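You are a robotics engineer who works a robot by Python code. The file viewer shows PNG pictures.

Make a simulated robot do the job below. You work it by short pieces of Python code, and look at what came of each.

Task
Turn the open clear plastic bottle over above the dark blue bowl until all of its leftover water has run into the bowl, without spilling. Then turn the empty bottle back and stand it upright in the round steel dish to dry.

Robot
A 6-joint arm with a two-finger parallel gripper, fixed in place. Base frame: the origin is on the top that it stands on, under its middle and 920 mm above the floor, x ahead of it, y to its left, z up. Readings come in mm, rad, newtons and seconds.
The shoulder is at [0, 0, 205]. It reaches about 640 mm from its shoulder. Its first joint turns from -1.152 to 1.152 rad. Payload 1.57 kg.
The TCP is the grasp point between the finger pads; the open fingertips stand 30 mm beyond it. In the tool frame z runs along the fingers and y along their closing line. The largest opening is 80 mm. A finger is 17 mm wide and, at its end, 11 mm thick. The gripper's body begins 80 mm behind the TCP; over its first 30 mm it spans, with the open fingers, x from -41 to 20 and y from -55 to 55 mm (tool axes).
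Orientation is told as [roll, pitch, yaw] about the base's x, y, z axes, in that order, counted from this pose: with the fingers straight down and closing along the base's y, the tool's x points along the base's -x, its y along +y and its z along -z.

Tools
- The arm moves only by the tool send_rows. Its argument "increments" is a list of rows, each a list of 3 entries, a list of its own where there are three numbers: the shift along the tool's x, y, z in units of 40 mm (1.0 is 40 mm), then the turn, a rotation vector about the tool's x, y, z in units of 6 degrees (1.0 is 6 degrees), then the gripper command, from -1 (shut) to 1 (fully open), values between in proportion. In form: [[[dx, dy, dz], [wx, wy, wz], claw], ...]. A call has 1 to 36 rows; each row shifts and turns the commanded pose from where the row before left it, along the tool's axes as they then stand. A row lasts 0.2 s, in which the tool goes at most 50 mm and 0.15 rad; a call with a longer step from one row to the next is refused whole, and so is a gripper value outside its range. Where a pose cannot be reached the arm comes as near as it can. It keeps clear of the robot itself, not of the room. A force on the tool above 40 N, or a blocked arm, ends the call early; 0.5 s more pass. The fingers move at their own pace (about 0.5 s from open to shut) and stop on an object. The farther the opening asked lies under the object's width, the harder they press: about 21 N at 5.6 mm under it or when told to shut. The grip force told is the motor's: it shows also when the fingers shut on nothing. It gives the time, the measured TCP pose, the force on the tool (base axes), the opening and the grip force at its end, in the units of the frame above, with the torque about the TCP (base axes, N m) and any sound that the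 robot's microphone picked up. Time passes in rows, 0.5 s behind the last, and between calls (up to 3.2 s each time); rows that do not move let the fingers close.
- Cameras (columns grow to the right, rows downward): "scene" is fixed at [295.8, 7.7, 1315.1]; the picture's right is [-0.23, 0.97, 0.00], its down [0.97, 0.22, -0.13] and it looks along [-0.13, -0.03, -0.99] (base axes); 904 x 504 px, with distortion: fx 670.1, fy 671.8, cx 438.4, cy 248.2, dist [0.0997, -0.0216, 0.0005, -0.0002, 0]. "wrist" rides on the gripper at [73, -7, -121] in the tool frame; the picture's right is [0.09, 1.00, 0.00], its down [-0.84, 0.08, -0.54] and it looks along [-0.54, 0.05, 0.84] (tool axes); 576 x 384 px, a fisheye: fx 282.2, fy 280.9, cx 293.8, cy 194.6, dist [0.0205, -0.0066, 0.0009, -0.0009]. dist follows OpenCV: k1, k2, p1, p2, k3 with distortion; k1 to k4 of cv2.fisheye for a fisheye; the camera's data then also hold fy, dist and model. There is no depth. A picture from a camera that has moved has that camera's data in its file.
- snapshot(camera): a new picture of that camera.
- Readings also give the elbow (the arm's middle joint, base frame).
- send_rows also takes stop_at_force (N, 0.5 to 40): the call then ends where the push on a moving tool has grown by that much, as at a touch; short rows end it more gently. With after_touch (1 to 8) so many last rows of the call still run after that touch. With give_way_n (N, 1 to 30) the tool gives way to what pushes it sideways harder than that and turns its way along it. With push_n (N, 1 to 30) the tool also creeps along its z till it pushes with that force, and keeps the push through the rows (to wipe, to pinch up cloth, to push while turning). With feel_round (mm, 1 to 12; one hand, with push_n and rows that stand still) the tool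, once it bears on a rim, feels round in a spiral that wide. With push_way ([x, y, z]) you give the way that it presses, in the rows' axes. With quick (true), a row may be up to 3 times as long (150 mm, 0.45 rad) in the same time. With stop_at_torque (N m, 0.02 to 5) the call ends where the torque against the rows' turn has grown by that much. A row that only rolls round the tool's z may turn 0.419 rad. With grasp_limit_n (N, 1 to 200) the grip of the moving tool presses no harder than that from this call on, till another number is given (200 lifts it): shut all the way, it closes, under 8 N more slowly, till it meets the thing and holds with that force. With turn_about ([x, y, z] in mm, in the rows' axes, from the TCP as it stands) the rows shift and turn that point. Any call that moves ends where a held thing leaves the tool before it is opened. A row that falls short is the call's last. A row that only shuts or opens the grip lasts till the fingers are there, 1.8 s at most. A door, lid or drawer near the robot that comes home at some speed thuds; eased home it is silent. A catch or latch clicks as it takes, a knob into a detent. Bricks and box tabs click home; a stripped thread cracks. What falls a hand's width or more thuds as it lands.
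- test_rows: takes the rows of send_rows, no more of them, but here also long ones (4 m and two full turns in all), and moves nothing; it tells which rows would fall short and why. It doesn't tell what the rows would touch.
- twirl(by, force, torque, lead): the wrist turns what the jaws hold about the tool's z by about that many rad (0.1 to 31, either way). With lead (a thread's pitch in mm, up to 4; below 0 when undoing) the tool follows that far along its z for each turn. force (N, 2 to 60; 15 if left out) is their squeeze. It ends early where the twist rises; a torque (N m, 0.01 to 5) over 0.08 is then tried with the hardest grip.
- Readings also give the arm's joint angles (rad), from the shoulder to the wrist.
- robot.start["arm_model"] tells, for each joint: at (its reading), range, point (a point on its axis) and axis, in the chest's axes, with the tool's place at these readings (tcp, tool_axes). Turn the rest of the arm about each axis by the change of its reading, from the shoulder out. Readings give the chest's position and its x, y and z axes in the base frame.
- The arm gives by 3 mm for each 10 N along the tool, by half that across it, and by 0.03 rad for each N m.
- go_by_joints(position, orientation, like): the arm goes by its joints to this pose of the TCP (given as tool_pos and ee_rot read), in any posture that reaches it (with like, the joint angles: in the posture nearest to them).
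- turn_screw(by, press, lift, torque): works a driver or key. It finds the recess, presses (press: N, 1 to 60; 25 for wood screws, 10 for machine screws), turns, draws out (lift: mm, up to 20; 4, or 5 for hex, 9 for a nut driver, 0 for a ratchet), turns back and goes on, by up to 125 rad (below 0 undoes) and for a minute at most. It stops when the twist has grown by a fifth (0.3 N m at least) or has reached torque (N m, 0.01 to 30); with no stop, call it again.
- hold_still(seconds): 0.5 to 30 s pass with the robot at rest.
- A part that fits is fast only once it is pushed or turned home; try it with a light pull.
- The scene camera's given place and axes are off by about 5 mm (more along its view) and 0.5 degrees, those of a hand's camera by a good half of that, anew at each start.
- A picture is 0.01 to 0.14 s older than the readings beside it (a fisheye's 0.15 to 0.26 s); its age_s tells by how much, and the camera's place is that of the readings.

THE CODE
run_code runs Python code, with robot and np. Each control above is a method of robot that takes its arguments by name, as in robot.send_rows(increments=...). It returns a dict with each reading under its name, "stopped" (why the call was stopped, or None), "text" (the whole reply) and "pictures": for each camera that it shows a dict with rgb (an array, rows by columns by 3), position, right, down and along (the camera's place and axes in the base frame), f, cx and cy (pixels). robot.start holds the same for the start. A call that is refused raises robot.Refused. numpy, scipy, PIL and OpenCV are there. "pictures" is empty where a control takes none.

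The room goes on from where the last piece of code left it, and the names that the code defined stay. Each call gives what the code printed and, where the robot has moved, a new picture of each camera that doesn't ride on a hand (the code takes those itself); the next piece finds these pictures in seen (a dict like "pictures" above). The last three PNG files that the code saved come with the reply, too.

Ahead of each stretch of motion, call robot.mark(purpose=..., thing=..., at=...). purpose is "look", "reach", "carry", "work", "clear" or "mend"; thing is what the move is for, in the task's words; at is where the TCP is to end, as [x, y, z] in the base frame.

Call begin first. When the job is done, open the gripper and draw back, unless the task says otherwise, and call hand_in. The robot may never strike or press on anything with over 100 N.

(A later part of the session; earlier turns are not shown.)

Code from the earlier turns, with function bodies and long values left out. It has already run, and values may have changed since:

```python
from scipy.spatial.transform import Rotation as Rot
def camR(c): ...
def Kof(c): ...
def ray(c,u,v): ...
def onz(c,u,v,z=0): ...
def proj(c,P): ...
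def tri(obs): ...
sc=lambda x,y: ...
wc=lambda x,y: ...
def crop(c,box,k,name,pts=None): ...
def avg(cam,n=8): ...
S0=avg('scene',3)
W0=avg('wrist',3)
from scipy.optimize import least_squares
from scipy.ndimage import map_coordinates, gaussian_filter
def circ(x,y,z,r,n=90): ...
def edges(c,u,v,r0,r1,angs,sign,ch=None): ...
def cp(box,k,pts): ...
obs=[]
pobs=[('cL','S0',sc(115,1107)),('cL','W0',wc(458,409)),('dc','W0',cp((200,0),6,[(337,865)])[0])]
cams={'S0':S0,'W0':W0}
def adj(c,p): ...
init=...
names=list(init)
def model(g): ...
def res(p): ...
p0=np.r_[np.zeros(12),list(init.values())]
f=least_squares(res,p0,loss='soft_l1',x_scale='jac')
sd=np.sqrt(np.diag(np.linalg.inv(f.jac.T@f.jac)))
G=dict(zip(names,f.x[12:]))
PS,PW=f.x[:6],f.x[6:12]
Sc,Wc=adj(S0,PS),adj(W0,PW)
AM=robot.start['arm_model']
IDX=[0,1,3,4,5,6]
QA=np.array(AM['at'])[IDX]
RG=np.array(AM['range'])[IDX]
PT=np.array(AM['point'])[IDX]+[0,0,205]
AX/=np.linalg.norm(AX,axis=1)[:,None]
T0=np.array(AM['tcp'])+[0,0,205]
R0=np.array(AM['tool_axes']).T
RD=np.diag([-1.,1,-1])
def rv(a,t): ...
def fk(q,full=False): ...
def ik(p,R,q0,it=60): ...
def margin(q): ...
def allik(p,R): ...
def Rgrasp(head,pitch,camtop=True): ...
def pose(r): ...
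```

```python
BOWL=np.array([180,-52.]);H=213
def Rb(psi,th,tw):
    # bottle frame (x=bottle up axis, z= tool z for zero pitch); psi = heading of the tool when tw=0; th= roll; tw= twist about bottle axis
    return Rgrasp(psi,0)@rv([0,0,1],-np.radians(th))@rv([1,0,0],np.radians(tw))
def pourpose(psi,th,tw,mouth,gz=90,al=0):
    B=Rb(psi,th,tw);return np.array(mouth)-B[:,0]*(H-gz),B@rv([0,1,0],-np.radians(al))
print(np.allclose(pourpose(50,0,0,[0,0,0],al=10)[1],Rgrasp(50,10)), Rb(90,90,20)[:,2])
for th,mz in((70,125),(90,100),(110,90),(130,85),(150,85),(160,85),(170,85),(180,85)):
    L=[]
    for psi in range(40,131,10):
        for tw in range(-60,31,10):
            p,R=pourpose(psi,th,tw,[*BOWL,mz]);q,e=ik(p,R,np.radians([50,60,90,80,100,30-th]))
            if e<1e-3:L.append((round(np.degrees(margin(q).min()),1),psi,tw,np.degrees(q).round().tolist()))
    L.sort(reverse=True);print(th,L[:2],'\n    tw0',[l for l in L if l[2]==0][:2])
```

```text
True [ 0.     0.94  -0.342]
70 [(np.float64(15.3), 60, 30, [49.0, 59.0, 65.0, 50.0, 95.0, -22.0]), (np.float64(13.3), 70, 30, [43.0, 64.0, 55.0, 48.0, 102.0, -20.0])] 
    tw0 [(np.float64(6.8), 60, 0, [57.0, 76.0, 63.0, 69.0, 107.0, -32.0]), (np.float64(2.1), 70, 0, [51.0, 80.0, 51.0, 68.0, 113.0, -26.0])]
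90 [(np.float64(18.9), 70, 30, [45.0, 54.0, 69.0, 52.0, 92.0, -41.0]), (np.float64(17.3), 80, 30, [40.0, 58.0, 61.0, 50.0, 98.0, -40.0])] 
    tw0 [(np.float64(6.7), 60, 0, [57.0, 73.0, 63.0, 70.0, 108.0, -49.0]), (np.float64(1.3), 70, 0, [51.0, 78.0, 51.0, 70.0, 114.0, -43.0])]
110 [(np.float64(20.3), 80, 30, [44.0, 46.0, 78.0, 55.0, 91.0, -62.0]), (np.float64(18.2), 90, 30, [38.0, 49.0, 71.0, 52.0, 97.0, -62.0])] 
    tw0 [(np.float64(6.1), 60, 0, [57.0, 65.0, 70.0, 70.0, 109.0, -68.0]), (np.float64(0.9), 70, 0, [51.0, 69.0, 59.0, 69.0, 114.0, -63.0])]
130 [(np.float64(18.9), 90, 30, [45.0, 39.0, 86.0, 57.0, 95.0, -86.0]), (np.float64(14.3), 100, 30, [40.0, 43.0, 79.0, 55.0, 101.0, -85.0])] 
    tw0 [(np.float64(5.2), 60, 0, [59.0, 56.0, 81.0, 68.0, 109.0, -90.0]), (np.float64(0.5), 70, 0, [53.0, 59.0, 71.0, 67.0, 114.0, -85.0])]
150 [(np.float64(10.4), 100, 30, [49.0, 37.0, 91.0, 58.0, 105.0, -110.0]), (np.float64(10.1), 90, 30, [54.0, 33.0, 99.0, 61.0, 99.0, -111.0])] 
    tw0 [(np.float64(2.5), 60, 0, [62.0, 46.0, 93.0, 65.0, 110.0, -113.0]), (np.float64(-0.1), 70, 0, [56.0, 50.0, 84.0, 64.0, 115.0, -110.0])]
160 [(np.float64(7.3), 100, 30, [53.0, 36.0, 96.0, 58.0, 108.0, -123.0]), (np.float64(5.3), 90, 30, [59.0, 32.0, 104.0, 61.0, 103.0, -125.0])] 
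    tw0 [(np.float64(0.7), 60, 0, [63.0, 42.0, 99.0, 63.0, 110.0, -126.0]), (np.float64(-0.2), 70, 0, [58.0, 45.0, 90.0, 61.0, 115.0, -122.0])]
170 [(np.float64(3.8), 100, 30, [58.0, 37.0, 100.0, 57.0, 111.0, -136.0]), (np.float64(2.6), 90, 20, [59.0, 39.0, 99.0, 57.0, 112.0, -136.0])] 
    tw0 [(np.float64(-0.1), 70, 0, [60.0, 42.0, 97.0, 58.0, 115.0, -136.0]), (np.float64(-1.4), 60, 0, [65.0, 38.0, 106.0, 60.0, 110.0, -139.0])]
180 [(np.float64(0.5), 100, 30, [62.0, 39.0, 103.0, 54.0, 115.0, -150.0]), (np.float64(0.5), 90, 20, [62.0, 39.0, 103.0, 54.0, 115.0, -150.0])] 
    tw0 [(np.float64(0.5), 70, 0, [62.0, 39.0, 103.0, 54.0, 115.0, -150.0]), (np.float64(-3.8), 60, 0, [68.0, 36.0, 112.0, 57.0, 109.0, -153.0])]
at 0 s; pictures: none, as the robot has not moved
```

```python
for al in (0,6):
  print('al',al)
  for th,mz in((70,125),(90,100),(110,90),(130,85),(150,85),(160,85),(170,85),(175,85)):
    L=[]
    for psi in range(70,151,10):
        for tw in range(20,81,10):
            p,R=pourpose(psi,th,tw,[*BOWL,mz],al=al);q,e=ik(p,R,np.radians([45,45,90,55,95,40-th]))
            if e<1e-3:L.append((float(round(np.degrees(margin(q).min()),1)),psi,tw,np.degrees(q).round().tolist()))
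    L.sort(reverse=True);print(th,L[:1],[l for l in L if l[1] in(110,) and l[2] in (40,)],[l for l in L if l[1] in(120,) and l[2] in (50,)])
```

```text
al 0
70 [(40.0, 150, 80, [-24.0, 35.0, 93.0, -3.0, 74.0, -33.0])] [(-6.8, 110, 40, [17.0, 75.0, 25.0, 35.0, 122.0, -20.0])] [(1.8, 120, 50, [7.0, 65.0, 39.0, 23.0, 113.0, -28.0])]
90 [(51.2, 90, 80, [9.0, 31.0, 88.0, 11.0, 64.0, -14.0])] [(10.8, 110, 40, [20.0, 58.0, 52.0, 37.0, 104.0, -42.0])] [(18.6, 120, 50, [12.0, 50.0, 62.0, 29.0, 96.0, -46.0])]
110 [(48.7, 120, 70, [12.0, 20.0, 98.0, 31.0, 65.0, -60.0])] [(18.8, 110, 40, [27.0, 45.0, 70.0, 44.0, 96.0, -64.0])] [(26.2, 120, 50, [20.0, 37.0, 78.0, 38.0, 89.0, -66.0])]
130 [(37.7, 140, 70, [24.0, 15.0, 105.0, 44.0, 77.0, -98.0])] [(19.6, 110, 40, [36.0, 36.0, 84.0, 51.0, 95.0, -87.0])] [(25.5, 120, 50, [31.0, 29.0, 90.0, 48.0, 90.0, -90.0])]
150 [(21.1, 140, 70, [43.0, 19.0, 107.0, 53.0, 92.0, -122.0])] [(13.9, 110, 40, [47.0, 32.0, 95.0, 56.0, 101.0, -112.0])] [(17.2, 120, 50, [45.0, 28.0, 99.0, 55.0, 98.0, -114.0])]
160 [(13.1, 140, 70, [51.0, 24.0, 107.0, 55.0, 100.0, -132.0])] [(9.6, 110, 40, [52.0, 33.0, 98.0, 57.0, 105.0, -124.0])] [(11.7, 120, 50, [52.0, 30.0, 101.0, 56.0, 103.0, -126.0])]
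170 [(6.7, 130, 60, [57.0, 32.0, 104.0, 55.0, 108.0, -140.0])] [(5.0, 110, 40, [58.0, 35.0, 101.0, 56.0, 110.0, -137.0])] [(6.0, 120, 50, [57.0, 34.0, 103.0, 56.0, 109.0, -138.0])]
175 [(4.0, 140, 70, [60.0, 35.0, 104.0, 55.0, 111.0, -146.0])] [(2.7, 110, 40, [60.0, 37.0, 102.0, 56.0, 112.0, -143.0])] [(3.2, 120, 50, [60.0, 36.0, 103.0, 55.0, 112.0, -144.0])]
al 6
70 [(43.2, 140, 80, [-17.0, 34.0, 91.0, 1.0, 72.0, -32.0])] [(5.4, 110, 40, [18.0, 65.0, 43.0, 34.0, 110.0, -26.0])] [(11.6, 120, 50, [9.0, 58.0, 52.0, 24.0, 103.0, -31.0])]
90 [(51.1, 100, 80, [6.0, 26.0, 96.0, 14.0, 56.0, -23.0])] [(17.8, 110, 40, [23.0, 54.0, 61.0, 40.0, 97.0, -46.0])] [(24.8, 120, 50, [14.0, 46.0, 70.0, 32.0, 90.0, -49.0])]
110 [(45.2, 140, 70, [10.0, 19.0, 102.0, 35.0, 69.0, -78.0])] [(22.6, 110, 40, [29.0, 43.0, 76.0, 48.0, 92.0, -68.0])] [(29.4, 120, 50, [23.0, 36.0, 83.0, 42.0, 86.0, -71.0])]
130 [(35.9, 140, 70, [28.0, 17.0, 107.0, 49.0, 78.0, -105.0])] [(20.5, 110, 40, [38.0, 37.0, 88.0, 55.0, 95.0, -92.0])] [(25.8, 120, 50, [35.0, 30.0, 94.0, 52.0, 89.0, -95.0])]
150 [(18.3, 140, 70, [46.0, 22.0, 109.0, 56.0, 94.0, -127.0])] [(12.6, 110, 40, [49.0, 35.0, 97.0, 59.0, 102.0, -116.0])] [(15.7, 120, 50, [47.0, 30.0, 101.0, 58.0, 99.0, -119.0])]
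160 [(11.3, 140, 70, [53.0, 28.0, 108.0, 57.0, 102.0, -136.0])] [(7.7, 110, 40, [54.0, 36.0, 100.0, 59.0, 107.0, -128.0])] [(9.7, 120, 50, [53.0, 33.0, 102.0, 58.0, 105.0, -130.0])]
170 [(5.6, 150, 80, [58.0, 35.0, 107.0, 56.0, 109.0, -147.0])] [(2.6, 110, 40, [58.0, 39.0, 102.0, 58.0, 112.0, -140.0])] [(3.6, 120, 50, [58.0, 38.0, 103.0, 58.0, 111.0, -141.0])]
175 [(1.6, 150, 80, [60.0, 39.0, 105.0, 56.0, 113.0, -150.0])] [(0.2, 110, 40, [60.0, 42.0, 102.0, 57.0, 115.0, -146.0])] [(0.7, 120, 50, [60.0, 41.0, 103.0, 57.0, 114.0, -147.0])]
at 0 s; pictures: none, as the robot has not moved
```

```python
def boxpts(x0,x1,y0,y1,z0,z1,s=12):
    g=[np.linspace(a,b,max(2,int((b-a)/s)+1)) for a,b in((x0,x1),(y0,y1),(z0,z1))]
    return np.array(np.meshgrid(*g)).reshape(3,-1).T
HAND=np.r_[boxpts(-9,9,40,54,-80,30),boxpts(-9,9,-54,-40,-80,30),boxpts(-41,20,-60,60,-110,-80),boxpts(-52,36,-45,45,-160,-110),boxpts(50,97,-22,12,-150,-108),boxpts(-36,36,-36,36,-250,-160)]
def wallgap(P): return ((93.3+0.1068*P[:,0])-P[:,1]).min()*.994
def cylgap(P,x,y,r,h):
    a=np.maximum(np.hypot(P[:,0]-x,P[:,1]-y)-r,0);b=np.maximum(P[:,2]-h,0);return np.hypot(a,b).min()
def clear(p,R):
    P=HAND@R.T+p;return dict(wall=round(wallgap(P)),bottle=round(cylgap(P,G['x'],G['y'],33,215)),bowl=round(cylgap(P,*BOWL,55,60)),dish=round(cylgap(P,G['dx'],G['dy'],57,28)))
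def wcam(p,R):
    p0,R0_=pose(robot.start);c=dict(W0);M=R@R0_.T
    c['position']=p+M@(W0['position']-p0)
    for k in('right','down','along'):c[k]=M@W0[k]
    return c
def rows_of(start,poses,claw):
    p,R=start;rows=[]
    for i,(p2,R2) in enumerate(poses):
        rows.append([(R.T@(p2-p)/40).tolist(),(np.degrees(Rot.from_matrix(R.T@R2).as_rotvec())/6).tolist(),float(claw[i] if np.ndim(claw) else claw)]);p,R=p2,R2
    return rows
def Q(r): return np.array(r['joint angles'])[IDX]
HEAD,AL,GZ=55,3,92
RGp=Rgrasp(HEAD,AL);PG=np.array([G['x'],G['y'],GZ])
PPre=PG-RGp[:,2]*80
qs=Q(robot.start);qp,e=ik(PPre,RGp,np.radians([30,60,100,90,85,25]));qg,_=ik(PG,RGp,qp)
print(np.degrees(qp),np.degrees(qg))
N=26
u=np.arange(1,N+1)/N
def ease(u,a=.2):
    v=1/(1-a);return np.where(u<a,v*u*u/(2*a),np.where(u>1-a,1-v*(1-u)**2/(2*a),v*(u-a/2)))
qc=qp-(qg-qp)*.45
QQ=[(1-s)**3*qs+3*s*(1-s)**2*(qs+(qc-qs)*.42)+3*s*s*(1-s)*(qc+(qs-qc)*.12)+s**3*qp for s in ease(u)]
APP=[fk(q) for q in QQ]
rows=rows_of(pose(robot.start),APP,1)
for i,((p,R),r) in enumerate(zip(APP,rows)):
    c=wcam(p,R)
    print(i,p.round(),round(np.linalg.norm(r[0])*40),round(np.radians(np.linalg.norm(r[1])*6),3),clear(p,R),c['position'].round(),proj(c,[*BOWL,45])[0].round())
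print(robot.test_rows(increments=rows)['text'])
```

```text
[37.739 62.455 92.11  86.242 88.461 25.405] [23.389 64.052 89.225 99.064 82.114 26.391]
0 [230. -11. 299.] 1 0.009 {'wall': 67, 'bottle': 130, 'bowl': 208, 'dish': 244} [158. -17. 420.] [263.  49.]
1 [231. -10. 292.] 7 0.034 {'wall': 67, 'bottle': 127, 'bowl': 201, 'dish': 237} [161. -17. 416.] [256.  53.]
2 [232.  -7. 282.] 11 0.057 {'wall': 68, 'bottle': 122, 'bowl': 188, 'dish': 225} [167. -18. 407.] [245.  60.]
3 [234.  -4. 268.] 15 0.083 {'wall': 63, 'bottle': 115, 'bowl': 171, 'dish': 209} [175. -18. 396.] [230.  70.]
4 [235.   1. 251.] 18 0.11 {'wall': 57, 'bottle': 109, 'bowl': 151, 'dish': 190} [184. -20. 381.] [210.  85.]
5 [237.   6. 233.] 19 0.132 {'wall': 50, 'bottle': 102, 'bowl': 129, 'dish': 171} [194. -22. 364.] [188. 103.]
6 [238.  12. 216.] 17 0.136 {'wall': 45, 'bottle': 91, 'bowl': 110, 'dish': 157} [202. -25. 348.] [167. 123.]
7 [240.  17. 202.] 16 0.14 {'wall': 40, 'bottle': 74, 'bowl': 94, 'dish': 146} [208. -29. 332.] [147. 145.]
8 [242.  22. 189.] 14 0.142 {'wall': 37, 'bottle': 62, 'bowl': 80, 'dish': 138} [214. -32. 316.] [129. 168.]
9 [246.  27. 178.] 12 0.144 {'wall': 35, 'bottle': 56, 'bowl': 70, 'dish': 134} [220. -36. 302.] [113. 192.]
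10 [250.  31. 168.] 11 0.144 {'wall': 36, 'bottle': 58, 'bowl': 65, 'dish': 131} [225. -40. 288.] [ 99. 216.]
11 [256.  33. 160.] 10 0.143 {'wall': 38, 'bottle': 52, 'bowl': 64, 'dish': 124} [229. -45. 275.] [ 88. 241.]
12 [263.  35. 153.] 10 0.141 {'wall': 43, 'bottle': 44, 'bowl': 65, 'dish': 112} [234. -49. 263.] [ 79. 265.]
13 [271.  35. 147.] 10 0.138 {'wall': 50, 'bottle': 34, 'bowl': 60, 'dish': 101} [238. -54. 252.] [ 72. 289.]
14 [279.  33. 141.] 10 0.134 {'wall': 58, 'bottle': 22, 'bowl': 49, 'dish': 92} [242. -59. 241.] [ 67. 311.]
15 [287.  31. 136.] 11 0.128 {'wall': 55, 'bottle': 12, 'bowl': 40, 'dish': 83} [246. -64. 231.] [ 63. 332.]
16 [296.  27. 130.] 11 0.122 {'wall': 54, 'bottle': 5, 'bowl': 31, 'dish': 73} [249. -70. 222.] [ 60. 351.]
17 [305.  23. 125.] 11 0.114 {'wall': 55, 'bottle': 4, 'bowl': 24, 'dish': 64} [253. -75. 213.] [ 58. 368.]
18 [313.  18. 119.] 11 0.106 {'wall': 57, 'bottle': 7, 'bowl': 18, 'dish': 55} [256. -79. 204.] [ 56. 385.]
19 [320.  13. 113.] 11 0.096 {'wall': 60, 'bottle': 13, 'bowl': 11, 'dish': 47} [259. -83. 196.] [ 54. 399.]
20 [327.   9. 108.] 10 0.086 {'wall': 63, 'bottle': 18, 'bowl': 7, 'dish': 39} [262. -87. 189.] [ 52. 413.]
21 [333.   6. 103.] 8 0.065 {'wall': 66, 'bottle': 23, 'bowl': 5, 'dish': 32} [265. -89. 183.] [ 50. 424.]
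22 [337.   4. 100.] 6 0.044 {'wall': 67, 'bottle': 27, 'bowl': 3, 'dish': 27} [267. -90. 179.] [ 48. 432.]
23 [340.   2.  98.] 4 0.028 {'wall': 68, 'bottle': 29, 'bowl': 2, 'dish': 24} [269. -91. 177.] [ 47. 438.]
24 [342.   2.  97.] 2 0.015 {'wall': 69, 'bottle': 30, 'bowl': 1, 'dish': 23} [270. -91. 175.] [ 46. 442.]
25 [342.   2.  96.] 1 0.005 {'wall': 69, 'bottle': 31, 'bowl': 1, 'dish': 22} [270. -91. 175.] [ 46. 443.]
every row is in reach
at 0 s; pictures: scene
```

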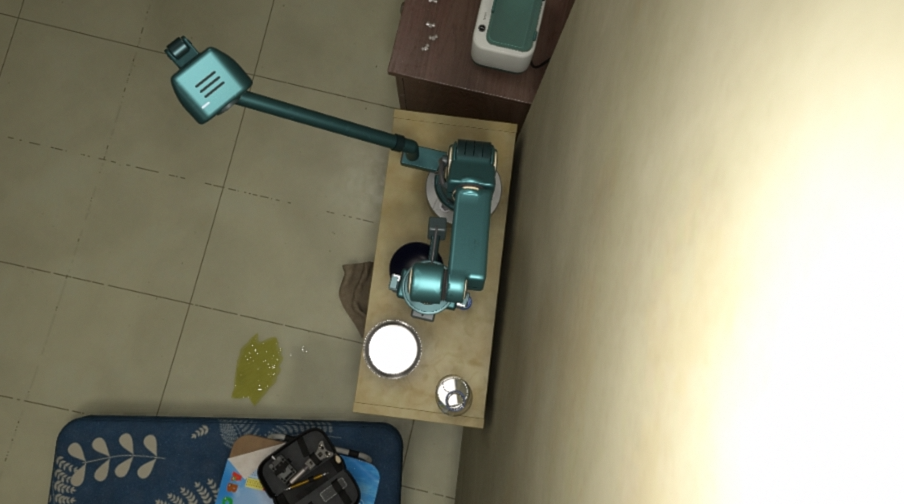

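```python
from scipy.spatial.transform import Slerp
HEAD,AL,GZ=64,3,92
RGp=Rgrasp(HEAD,AL);PG=np.array([G['x'],G['y'],GZ])
PPre=PG-RGp[:,2]*82+[0,0,20]
ps,Rs=pose(robot.start)
qp,e=ik(PPre,RGp,qp);qg,_=ik(PG,RGp,qp)
def bez(P,s):
    P=np.array(P,float)
    while len(P)>1:P=P[:-1]*(1-s)+P[1:]*s
    return P[0]
def slerp(A,B,s): return A@Rot.from_rotvec(Rot.from_matrix(A.T@B).as_rotvec()*s).as_matrix()
print(np.degrees(Rot.from_matrix(Rs.T@RGp).magnitude()))
def app(s): return bez([ps,[265,-25,235],[318,-42,145],PPre],s),slerp(Rs,RGp,s)
q=qs
for s in np.linspace(0,1,21):
    p,R=app(s);c=wcam(p,R);q,e=ik(p,R,q)
    print(round(s,2),p.round(),np.degrees(q).round(),clear(p,R),c['position'].round(),proj(c,[[*BOWL,45],[388,67,213]]).round().ravel())
print(clear(PG,RGp))
```

```text
134.71387027602802
0.0 [229. -12. 300.] [ -7.   7.  63.   0. 110.   7.] {'wall': 67, 'bottle': 131, 'bowl': 210, 'dish': 246} [156. -17. 421.] [264.  48. 349. 272.]
0.05 [235. -14. 290.] [ -2.  11.  61.   5. 110.   9.] {'wall': 74, 'bottle': 121, 'bowl': 196, 'dish': 232} [167. -23. 414.] [247.  56. 360. 275.]
0.1 [240. -16. 280.] [  2.  14.  59.   9. 111.  10.] {'wall': 75, 'bottle': 110, 'bowl': 182, 'dish': 218} [178. -29. 406.] [231.  64. 372. 275.]
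0.15 [246. -18. 269.] [  6.  18.  57.  14. 112.  12.] {'wall': 77, 'bottle': 100, 'bowl': 168, 'dish': 204} [188. -36. 397.] [215.  73. 384. 273.]
0.2 [252. -20. 259.] [ 10.  22.  56.  18. 113.  14.] {'wall': 79, 'bottle': 89, 'bowl': 154, 'dish': 191} [199. -43. 387.] [200.  82. 398. 268.]
0.25 [259. -21. 248.] [ 13.  25.  55.  22. 113.  16.] {'wall': 82, 'bottle': 78, 'bowl': 142, 'dish': 178} [209. -50. 377.] [185.  92. 411. 260.]
0.3 [265. -23. 237.] [ 16.  29.  54.  27. 113.  19.] {'wall': 85, 'bottle': 68, 'bowl': 129, 'dish': 166} [219. -58. 366.] [171. 103. 424. 249.]
0.35 [272. -25. 226.] [ 19.  33.  53.  31. 113.  21.] {'wall': 89, 'bottle': 59, 'bowl': 118, 'dish': 154} [228. -66. 354.] [158. 115. 436. 235.]
0.4 [278. -26. 215.] [ 22.  36.  52.  34. 113.  23.] {'wall': 93, 'bottle': 52, 'bowl': 107, 'dish': 143} [238. -73. 342.] [144. 127. 446. 217.]
0.45 [285. -27. 205.] [ 24.  40.  52.  38. 112.  26.] {'wall': 97, 'bottle': 45, 'bowl': 97, 'dish': 133} [246. -80. 330.] [131. 140. 454. 197.]
0.5 [291. -27. 195.] [ 26.  43.  52.  42. 111.  28.] {'wall': 102, 'bottle': 40, 'bowl': 88, 'dish': 123} [254. -87. 317.] [118. 154. 458. 174.]
0.55 [298. -28. 184.] [ 28.  46.  52.  46. 110.  31.] {'wall': 107, 'bottle': 36, 'bowl': 82, 'dish': 114} [261. -93. 304.] [105. 169. 458. 149.]
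0.6 [304. -27. 175.] [ 30.  49.  53.  49. 109.  33.] {'wall': 112, 'bottle': 32, 'bowl': 77, 'dish': 107} [268. -99. 291.] [ 93. 185. 455. 124.]
0.65 [311. -27. 165.] [ 31.  52.  54.  53. 108.  35.] {'wall': 117, 'bottle': 29, 'bowl': 75, 'dish': 100} [ 274. -104.  278.] [ 81. 203. 447. 100.]
0.7 [317. -26. 156.] [ 33.  54.  56.  57. 106.  37.] {'wall': 121, 'bottle': 28, 'bowl': 75, 'dish': 95} [ 279. -108.  264.] [ 69. 223. 435.  76.]
0.75 [324. -24. 148.] [ 34.  56.  58.  60. 104.  38.] {'wall': 114, 'bottle': 29, 'bowl': 76, 'dish': 90} [ 284. -112.  252.] [ 59. 245. 419.  54.]
0.8 [330. -22. 140.] [ 35.  58.  61.  64. 102.  39.] {'wall': 108, 'bottle': 31, 'bowl': 67, 'dish': 85} [ 287. -114.  239.] [ 49. 269. 400.  35.]
0.85 [336. -19. 133.] [ 35.  60.  64.  68. 100.  40.] {'wall': 101, 'bottle': 31, 'bowl': 56, 'dish': 74} [ 291. -115.  227.] [ 41. 295. 378.  19.]
0.9 [341. -16. 127.] [36. 61. 68. 71. 98. 40.] {'wall': 95, 'bottle': 31, 'bowl': 46, 'dish': 65} [ 293. -114.  216.] [ 36. 325. 355.   7.]
0.95 [347. -11. 121.] [36. 63. 72. 76. 96. 40.] {'wall': 89, 'bottle': 32, 'bowl': 38, 'dish': 53} [ 295. -112.  205.] [ 33. 358. 331.  -2.]
1.0 [352.  -6. 116.] [36. 63. 76. 80. 94. 40.] {'wall': 82, 'bottle': 32, 'bowl': 29, 'dish': 42} [ 296. -109.  195.] [ 34. 395. 307.  -7.]
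{'wall': 13, 'bottle': 7, 'bowl': 42, 'dish': 18}
at 0 s; pictures: none, as the robot has not moved
```

```python
def app(s): return bez([ps,[252,-22,225],[318,-44,145],PPre],s),slerp(Rs,RGp,s)
def check(poses,q,start,verbose=False):
    rows=rows_of(start,poses,1);m=[];cl=[]
    for p,R in poses:
        q,e=ik(p,R,q);m.append(np.degrees(margin(q).min()));cl.append(clear(p,R))
        if verbose:print(p.round(),np.degrees(q).round(),cl[-1])
    print('margin',round(min(m),1),{k:min(c[k] for c in cl) for k in cl[0]},'step',max(np.linalg.norm(r[0])*40 for r in rows).round(1),max(np.radians(np.linalg.norm(r[1])*6) for r in rows).round(3))
CMD=(ps,Rs)
def go(poses,claw,**kw):
    global CMD,last
    last=robot.send_rows(increments=rows_of(CMD,poses,claw),**kw)
    p,R=pose(last);print(last['text']);print('err',p-poses[-1][0],np.degrees(Rot.from_matrix(R@poses[-1][1].T).as_rotvec()))
    CMD=poses[-1] if not last['stopped'] else (p,R)
    return last
U=lambda n,a=.2:ease(np.arange(1,n+1)/n,a)
P1=[app(.6*s) for s in U(13)]
check(P1,qs,CMD)
t=robot.test_rows(increments=rows_of(CMD,P1,1))['text'];print(t)
if t.startswith('every'):
    robot.mark(purpose='reach',thing='open clear plastic bottle',at=PG.round().tolist())
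    r1=go(P1,1)
    W1=avg('wrist',3);S1=avg('scene',3)
    crop(adj(W1,PW),(0,0,576,384),2,'a.png',[circ(*m) for m in model(G).values()])
```

```text
margin 4.4 {'wall': 68, 'bottle': 35, 'bowl': 73, 'dish': 105} step 14.7 0.136
every row is in reach
clock: 3.0
tool_pos: [302.4, -26.6, 174.1]
ee_rot: [0.652, 0.84, -0.731]
force: [-0.9, 0.6, -0.4]
moment: [0.0, -0.01, 0.0]
opening: 80.2
grasp_force: 0.0
joint angles: [0.524, 0.848, 0.0, 0.944, 0.859, 1.902, 0.56]
elbow: [161.7, -93.1, 336.1]
joints allow a turn about the tool's z of: [2.443, -3.491]
chest position: [-0.4, 0.4, 205.0]
chest axes: [[1.0, 0.0, 0.0], [0.0, 1.0, 0.0], [0.0, 0.0, 1.0]]
err [1.736 0.862 2.354] [ 0.102 -0.106  0.094]
at 3 s; pictures: scene, a.png
```

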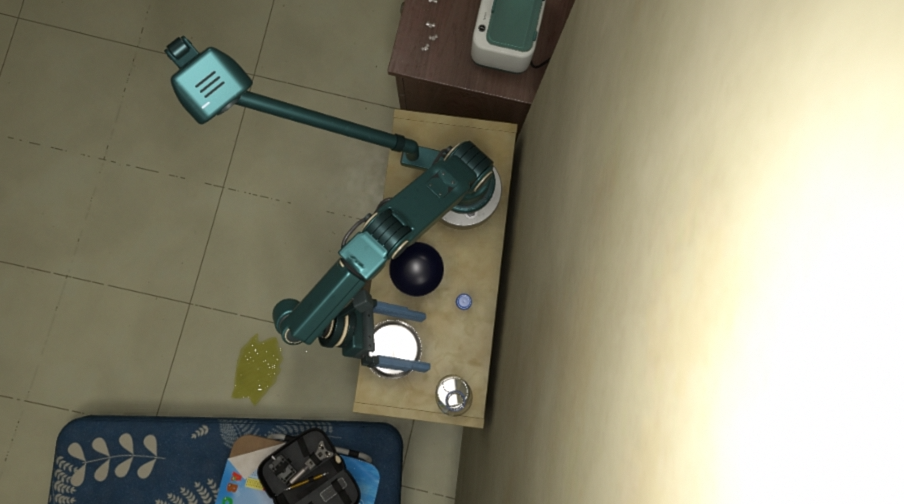

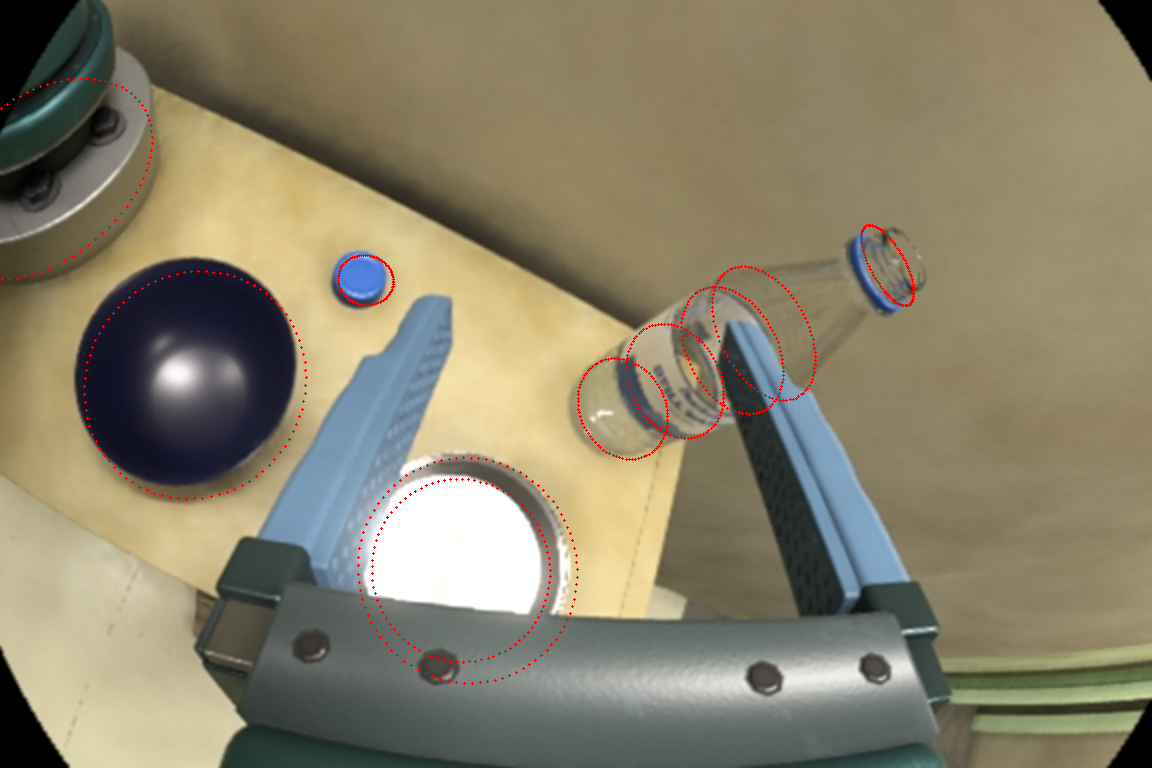

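```python
print(W1['position'],wcam(*pose(r1))['position'],wcam(*CMD)['position'], fk(Q(r1))[0])
W1=avg('wrist',3);print(W1['position'])
crop(W1,(275,100,475,240),6,'a.png')
crop(W1,(170,210,350,320),6,'b.png')
crop(S1,(350,230,490,430),6,'c.png')
```

```text
[264.4 -98.8 291.1] [265.788 -98.586 290.099] [264.148 -99.181 287.94 ] [302.156 -28.072 174.425]
[264.4 -98.8 291.1]
at 3 s; pictures: a.png, b.png, c.png
```

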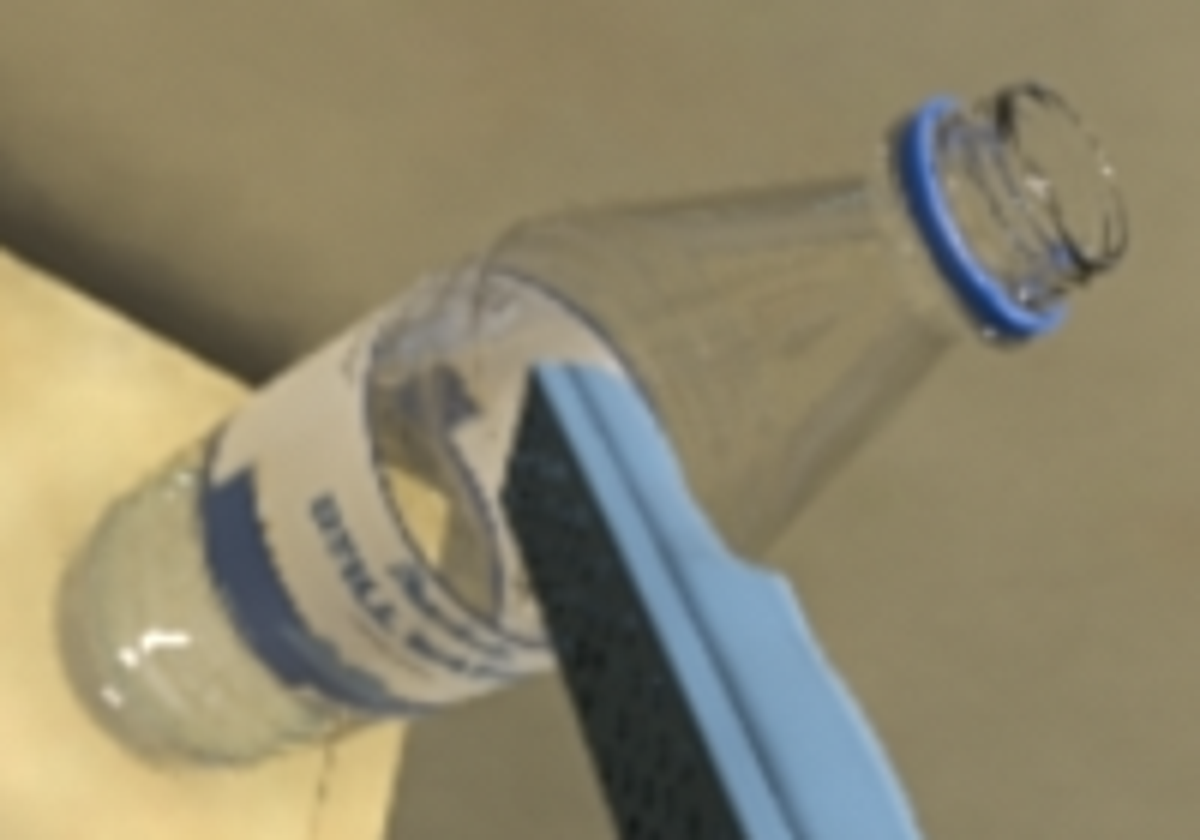

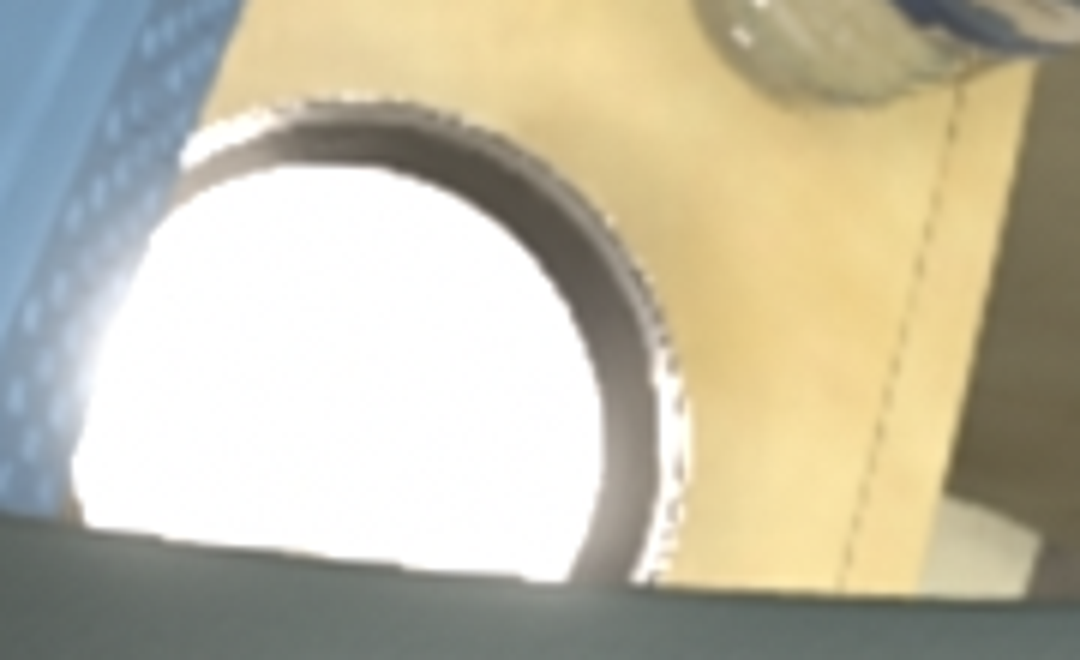

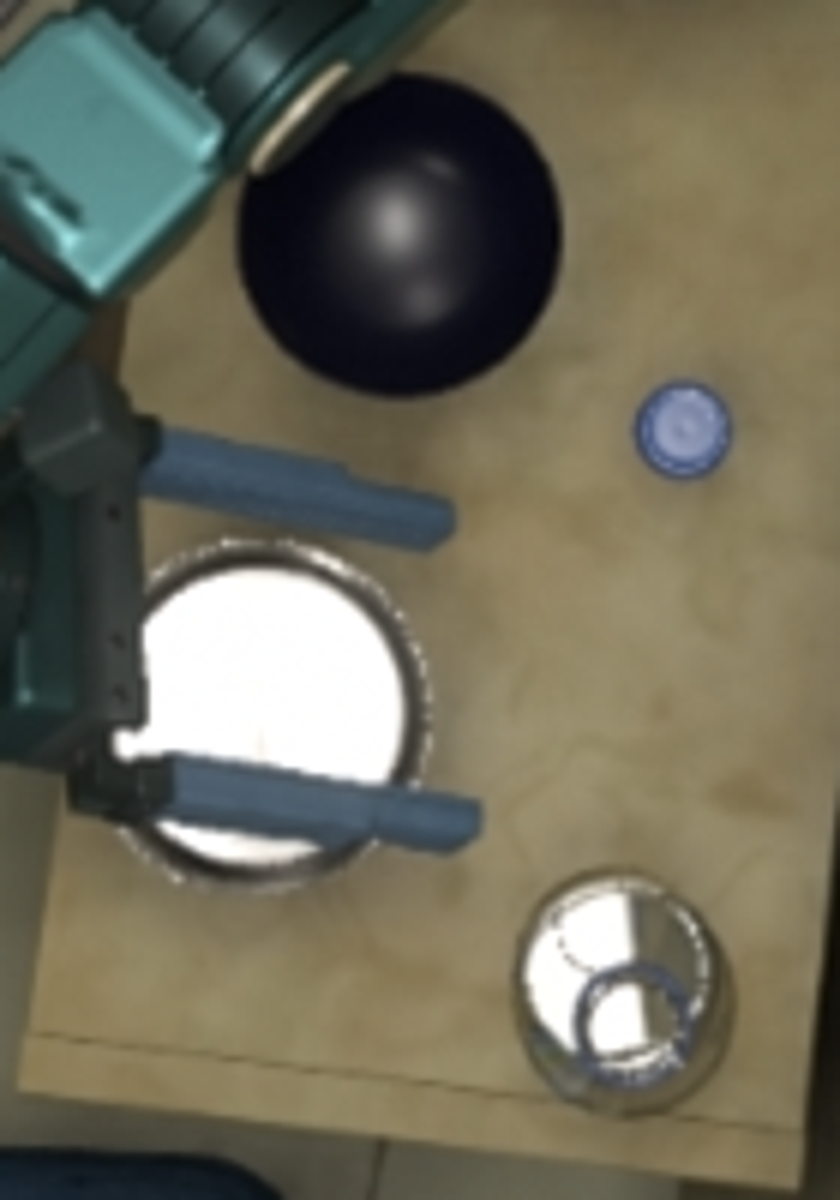

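```python
cams.update(W1=W1,S1=S1)
b=(275,100)
obs+= [('bowl','W1',edges(W1,93,185,46,66,range(0,360,15),1)),
 ('bowl','S1',edges(S1,416.2,268.7,22,31,list(range(-90,190,15)),1)),
 ('cap','S1',edges(S1,463.5,301.1,6,11,range(0,360,30),1,ch=(1,0,-1))),
 ('dishfloor','W1',cp((170,210),6,[(320,163),(220,185),(430,178),(520,240),(580,330),(603,440),(590,540),(160,230),(72,470)])),
 ('dishrim','W1',cp((170,210),6,[(350,95),(240,108),(480,118),(600,205),(665,320),(692,440),(675,550)])),
 ('labtop','W1',cp(b,6,[(365,380),(375,465),(420,555),(480,620),(535,645),(380,325),(490,270),(560,297),(620,360)])),
 ('labbot','W1',cp(b,6,[(203,500),(212,580),(250,650),(310,697),(380,715),(215,440),(445,450),(490,530),(500,590)])),
 ('bot','W1',cp(b,6,[(55,625),(70,690),(120,750),(70,555)])),
 ('ring','W1',cp(b,6,[(935,95),(903,150),(925,235),(975,310),(1030,338),(1066,312)])),
 ('mouth','W1',cp(b,6,[(1025,83),(995,115),(1020,190),(1085,278),(1128,235),(1108,165),(1070,108)])),
 ('mouth','W0',cp((290,140),8,[(430,1080),(500,1085),(560,1048),(577,1010),(402,1040)]))]
init.update(H=208,mr=13,basez=30);names=list(init)
_model=model
def model(g):
    m=_model(g);m['mouth']=(g['x'],g['y'],g['H'],g['mr']);m['base']=(0,0,30,g['baser']);return m
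init.pop('basez');names=list(init)
def fit():
    global G,PS,PW,f
    f=least_squares(res,np.r_[PS,PW,[G.get(n,init[n]) for n in names]],loss='soft_l1',x_scale='jac')
    sd=np.sqrt(np.diag(np.linalg.pinv(f.jac.T@f.jac)));G=dict(zip(names,f.x[12:]));PS,PW=f.x[:6],f.x[6:12]
    print(PS,PW,np.std(f.fun));print(', '.join(f'{n} {v:.1f}±{s:.1f}' for n,v,s in zip(names,f.x[12:],sd[12:])))
fit()
crop(adj(W1,PW),(0,0,576,384),2,'a.png',[circ(*m) for m in model(G).values()])
crop(adj(W0,PW),(200,0,390,290),4,'b.png',[circ(*m) for m in model(G).values()])
```

```text
[ 0.84   1.311 -3.147  0.001  0.008 -0.01 ] [-0.22   0.243  2.355 -0.002  0.005 -0.011] 1.476803000294211
bx 177.0±0.7, by -51.0±0.5, bz 47.4±1.2, br 51.6±0.2, dx 334.8±0.8, dy -60.1±0.5, dfr 48.1±0.3, drz 21.7±1.1, drr 56.1±0.3, baser 73.9±0.4, x 386.1±0.8, y 69.9±0.7, rz 194.9±0.8, rr 17.1±0.2, cx 213.5±0.6, cy 52.1±0.6, cz 3.1±2.6, cr 15.8±0.2, ltz 105.3±1.0, lbz 57.7±1.1, R 33.2±0.2, shz 112.3±7.8, botr 35.4±0.9, Lx 464.3±1.6, Ly -106.1±1.0, H 207.4±0.8, mr 13.7±0.4
at 3 s; pictures: a.png, b.png
```

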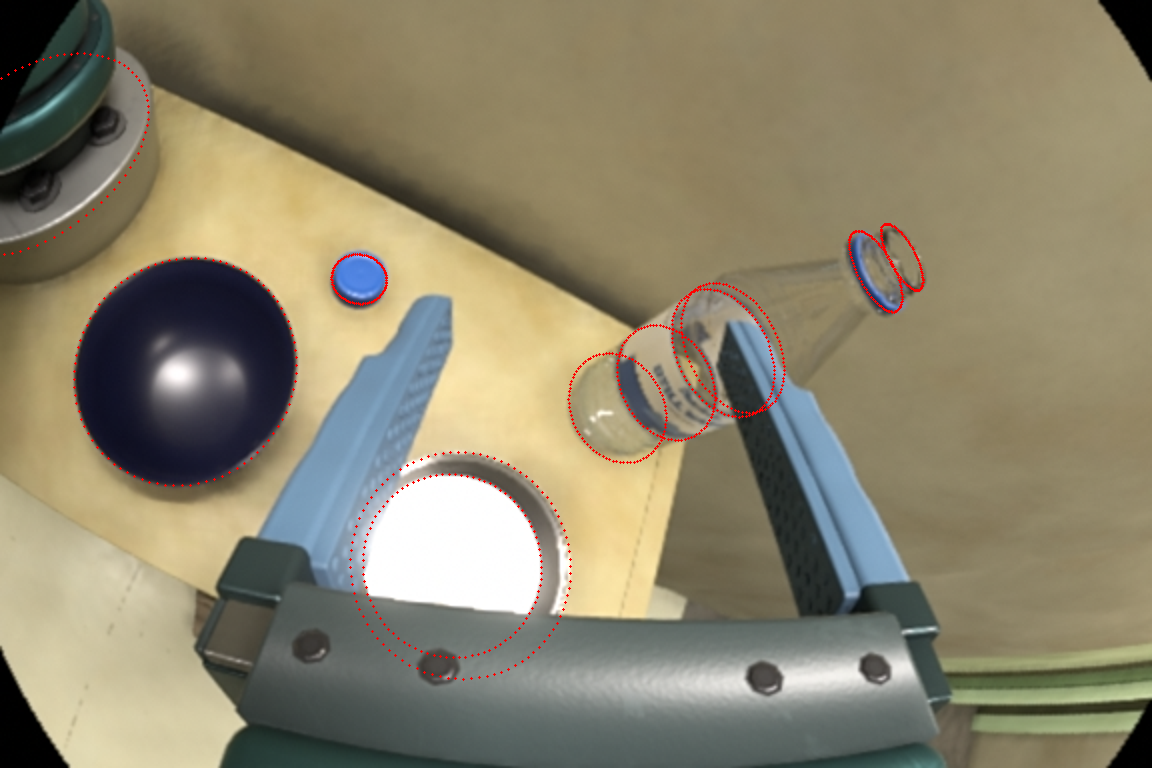

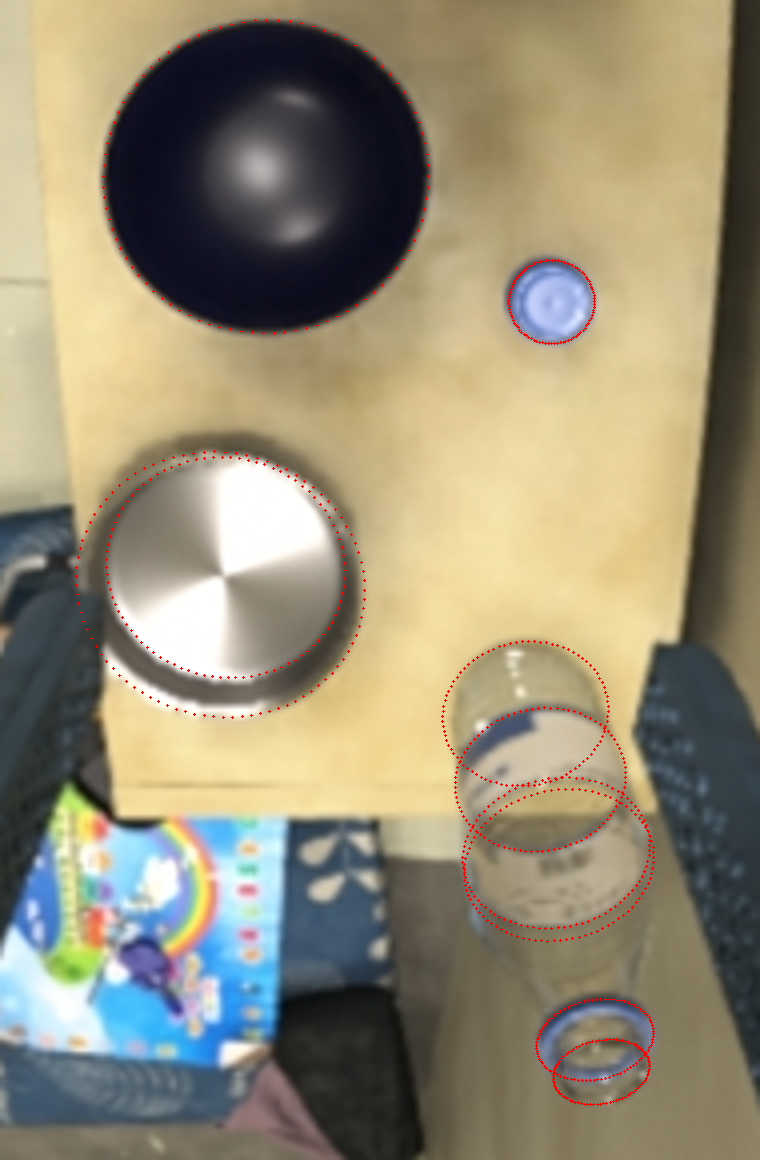

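```python
GZ=90
PG=np.array([G['x'],G['y'],GZ]);PPre2=PG-RGp[:,2]*82+[0,0,20]
BOWL=np.array([G['bx'],G['by']])
P2=[(app(.6+.4*s)[0]+(PPre2-PPre)*s,app(.6+.4*s)[1]) for s in U(10)]
check(P2,Q(r1),CMD)
t=robot.test_rows(increments=rows_of(CMD,P2,1))['text'];print(t)
if t.startswith('every'):
    robot.mark(purpose='reach',thing='open clear plastic bottle',at=PG.round().tolist())
    r2=go(P2,1)
    S2=avg('scene',3);W2=avg('wrist',3)
    print(W2['position'],wcam(*pose(r2))['position'],wcam(*CMD)['position'], fk(Q(r2))[0])
    FT=np.r_[boxpts(-8.5,8.5,40,40,-30,30,4),boxpts(-8.5,8.5,-40,-40,-30,30,4)]
    p,R=pose(r2)
    crop(adj(W2,PW),(0,0,576,384),2,'a.png',[circ(*m) for m in model(G).values()]+[FT@R.T+p])
    crop(W2,(200,0,400,260),5,'b.png')
```

```text
margin 7.0 {'wall': 79, 'bottle': 31, 'bowl': 28, 'dish': 40} step 11.1 0.118
every row is in reach
clock: 5.5
tool_pos: [351.2, -3.9, 115.6]
ee_rot: [0.065, 1.518, -1.959]
force: [-1.2, -0.4, -0.3]
moment: [0.02, 0.01, -0.02]
opening: 80.2
grasp_force: 0.0
joint angles: [0.628, 1.105, 0.0, 1.349, 1.401, 1.641, 0.674]
elbow: [170.9, -126.8, 285.6]
joints allow a turn about the tool's z of: [2.269, -3.665]
chest position: [-0.4, 0.4, 205.0]
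chest axes: [[1.0, 0.0, 0.0], [0.0, 1.0, 0.0], [0.0, 0.0, 1.0]]
err [ 1.03  -0.177  1.308] [-0.103 -0.168  0.038]
[ 293.6 -104.9  194.9] [ 294.561 -106.699  194.357] [ 293.693 -106.625  193.03 ] [350.869  -3.147 114.958]
at 6 s; pictures: scene, a.png, b.png
```

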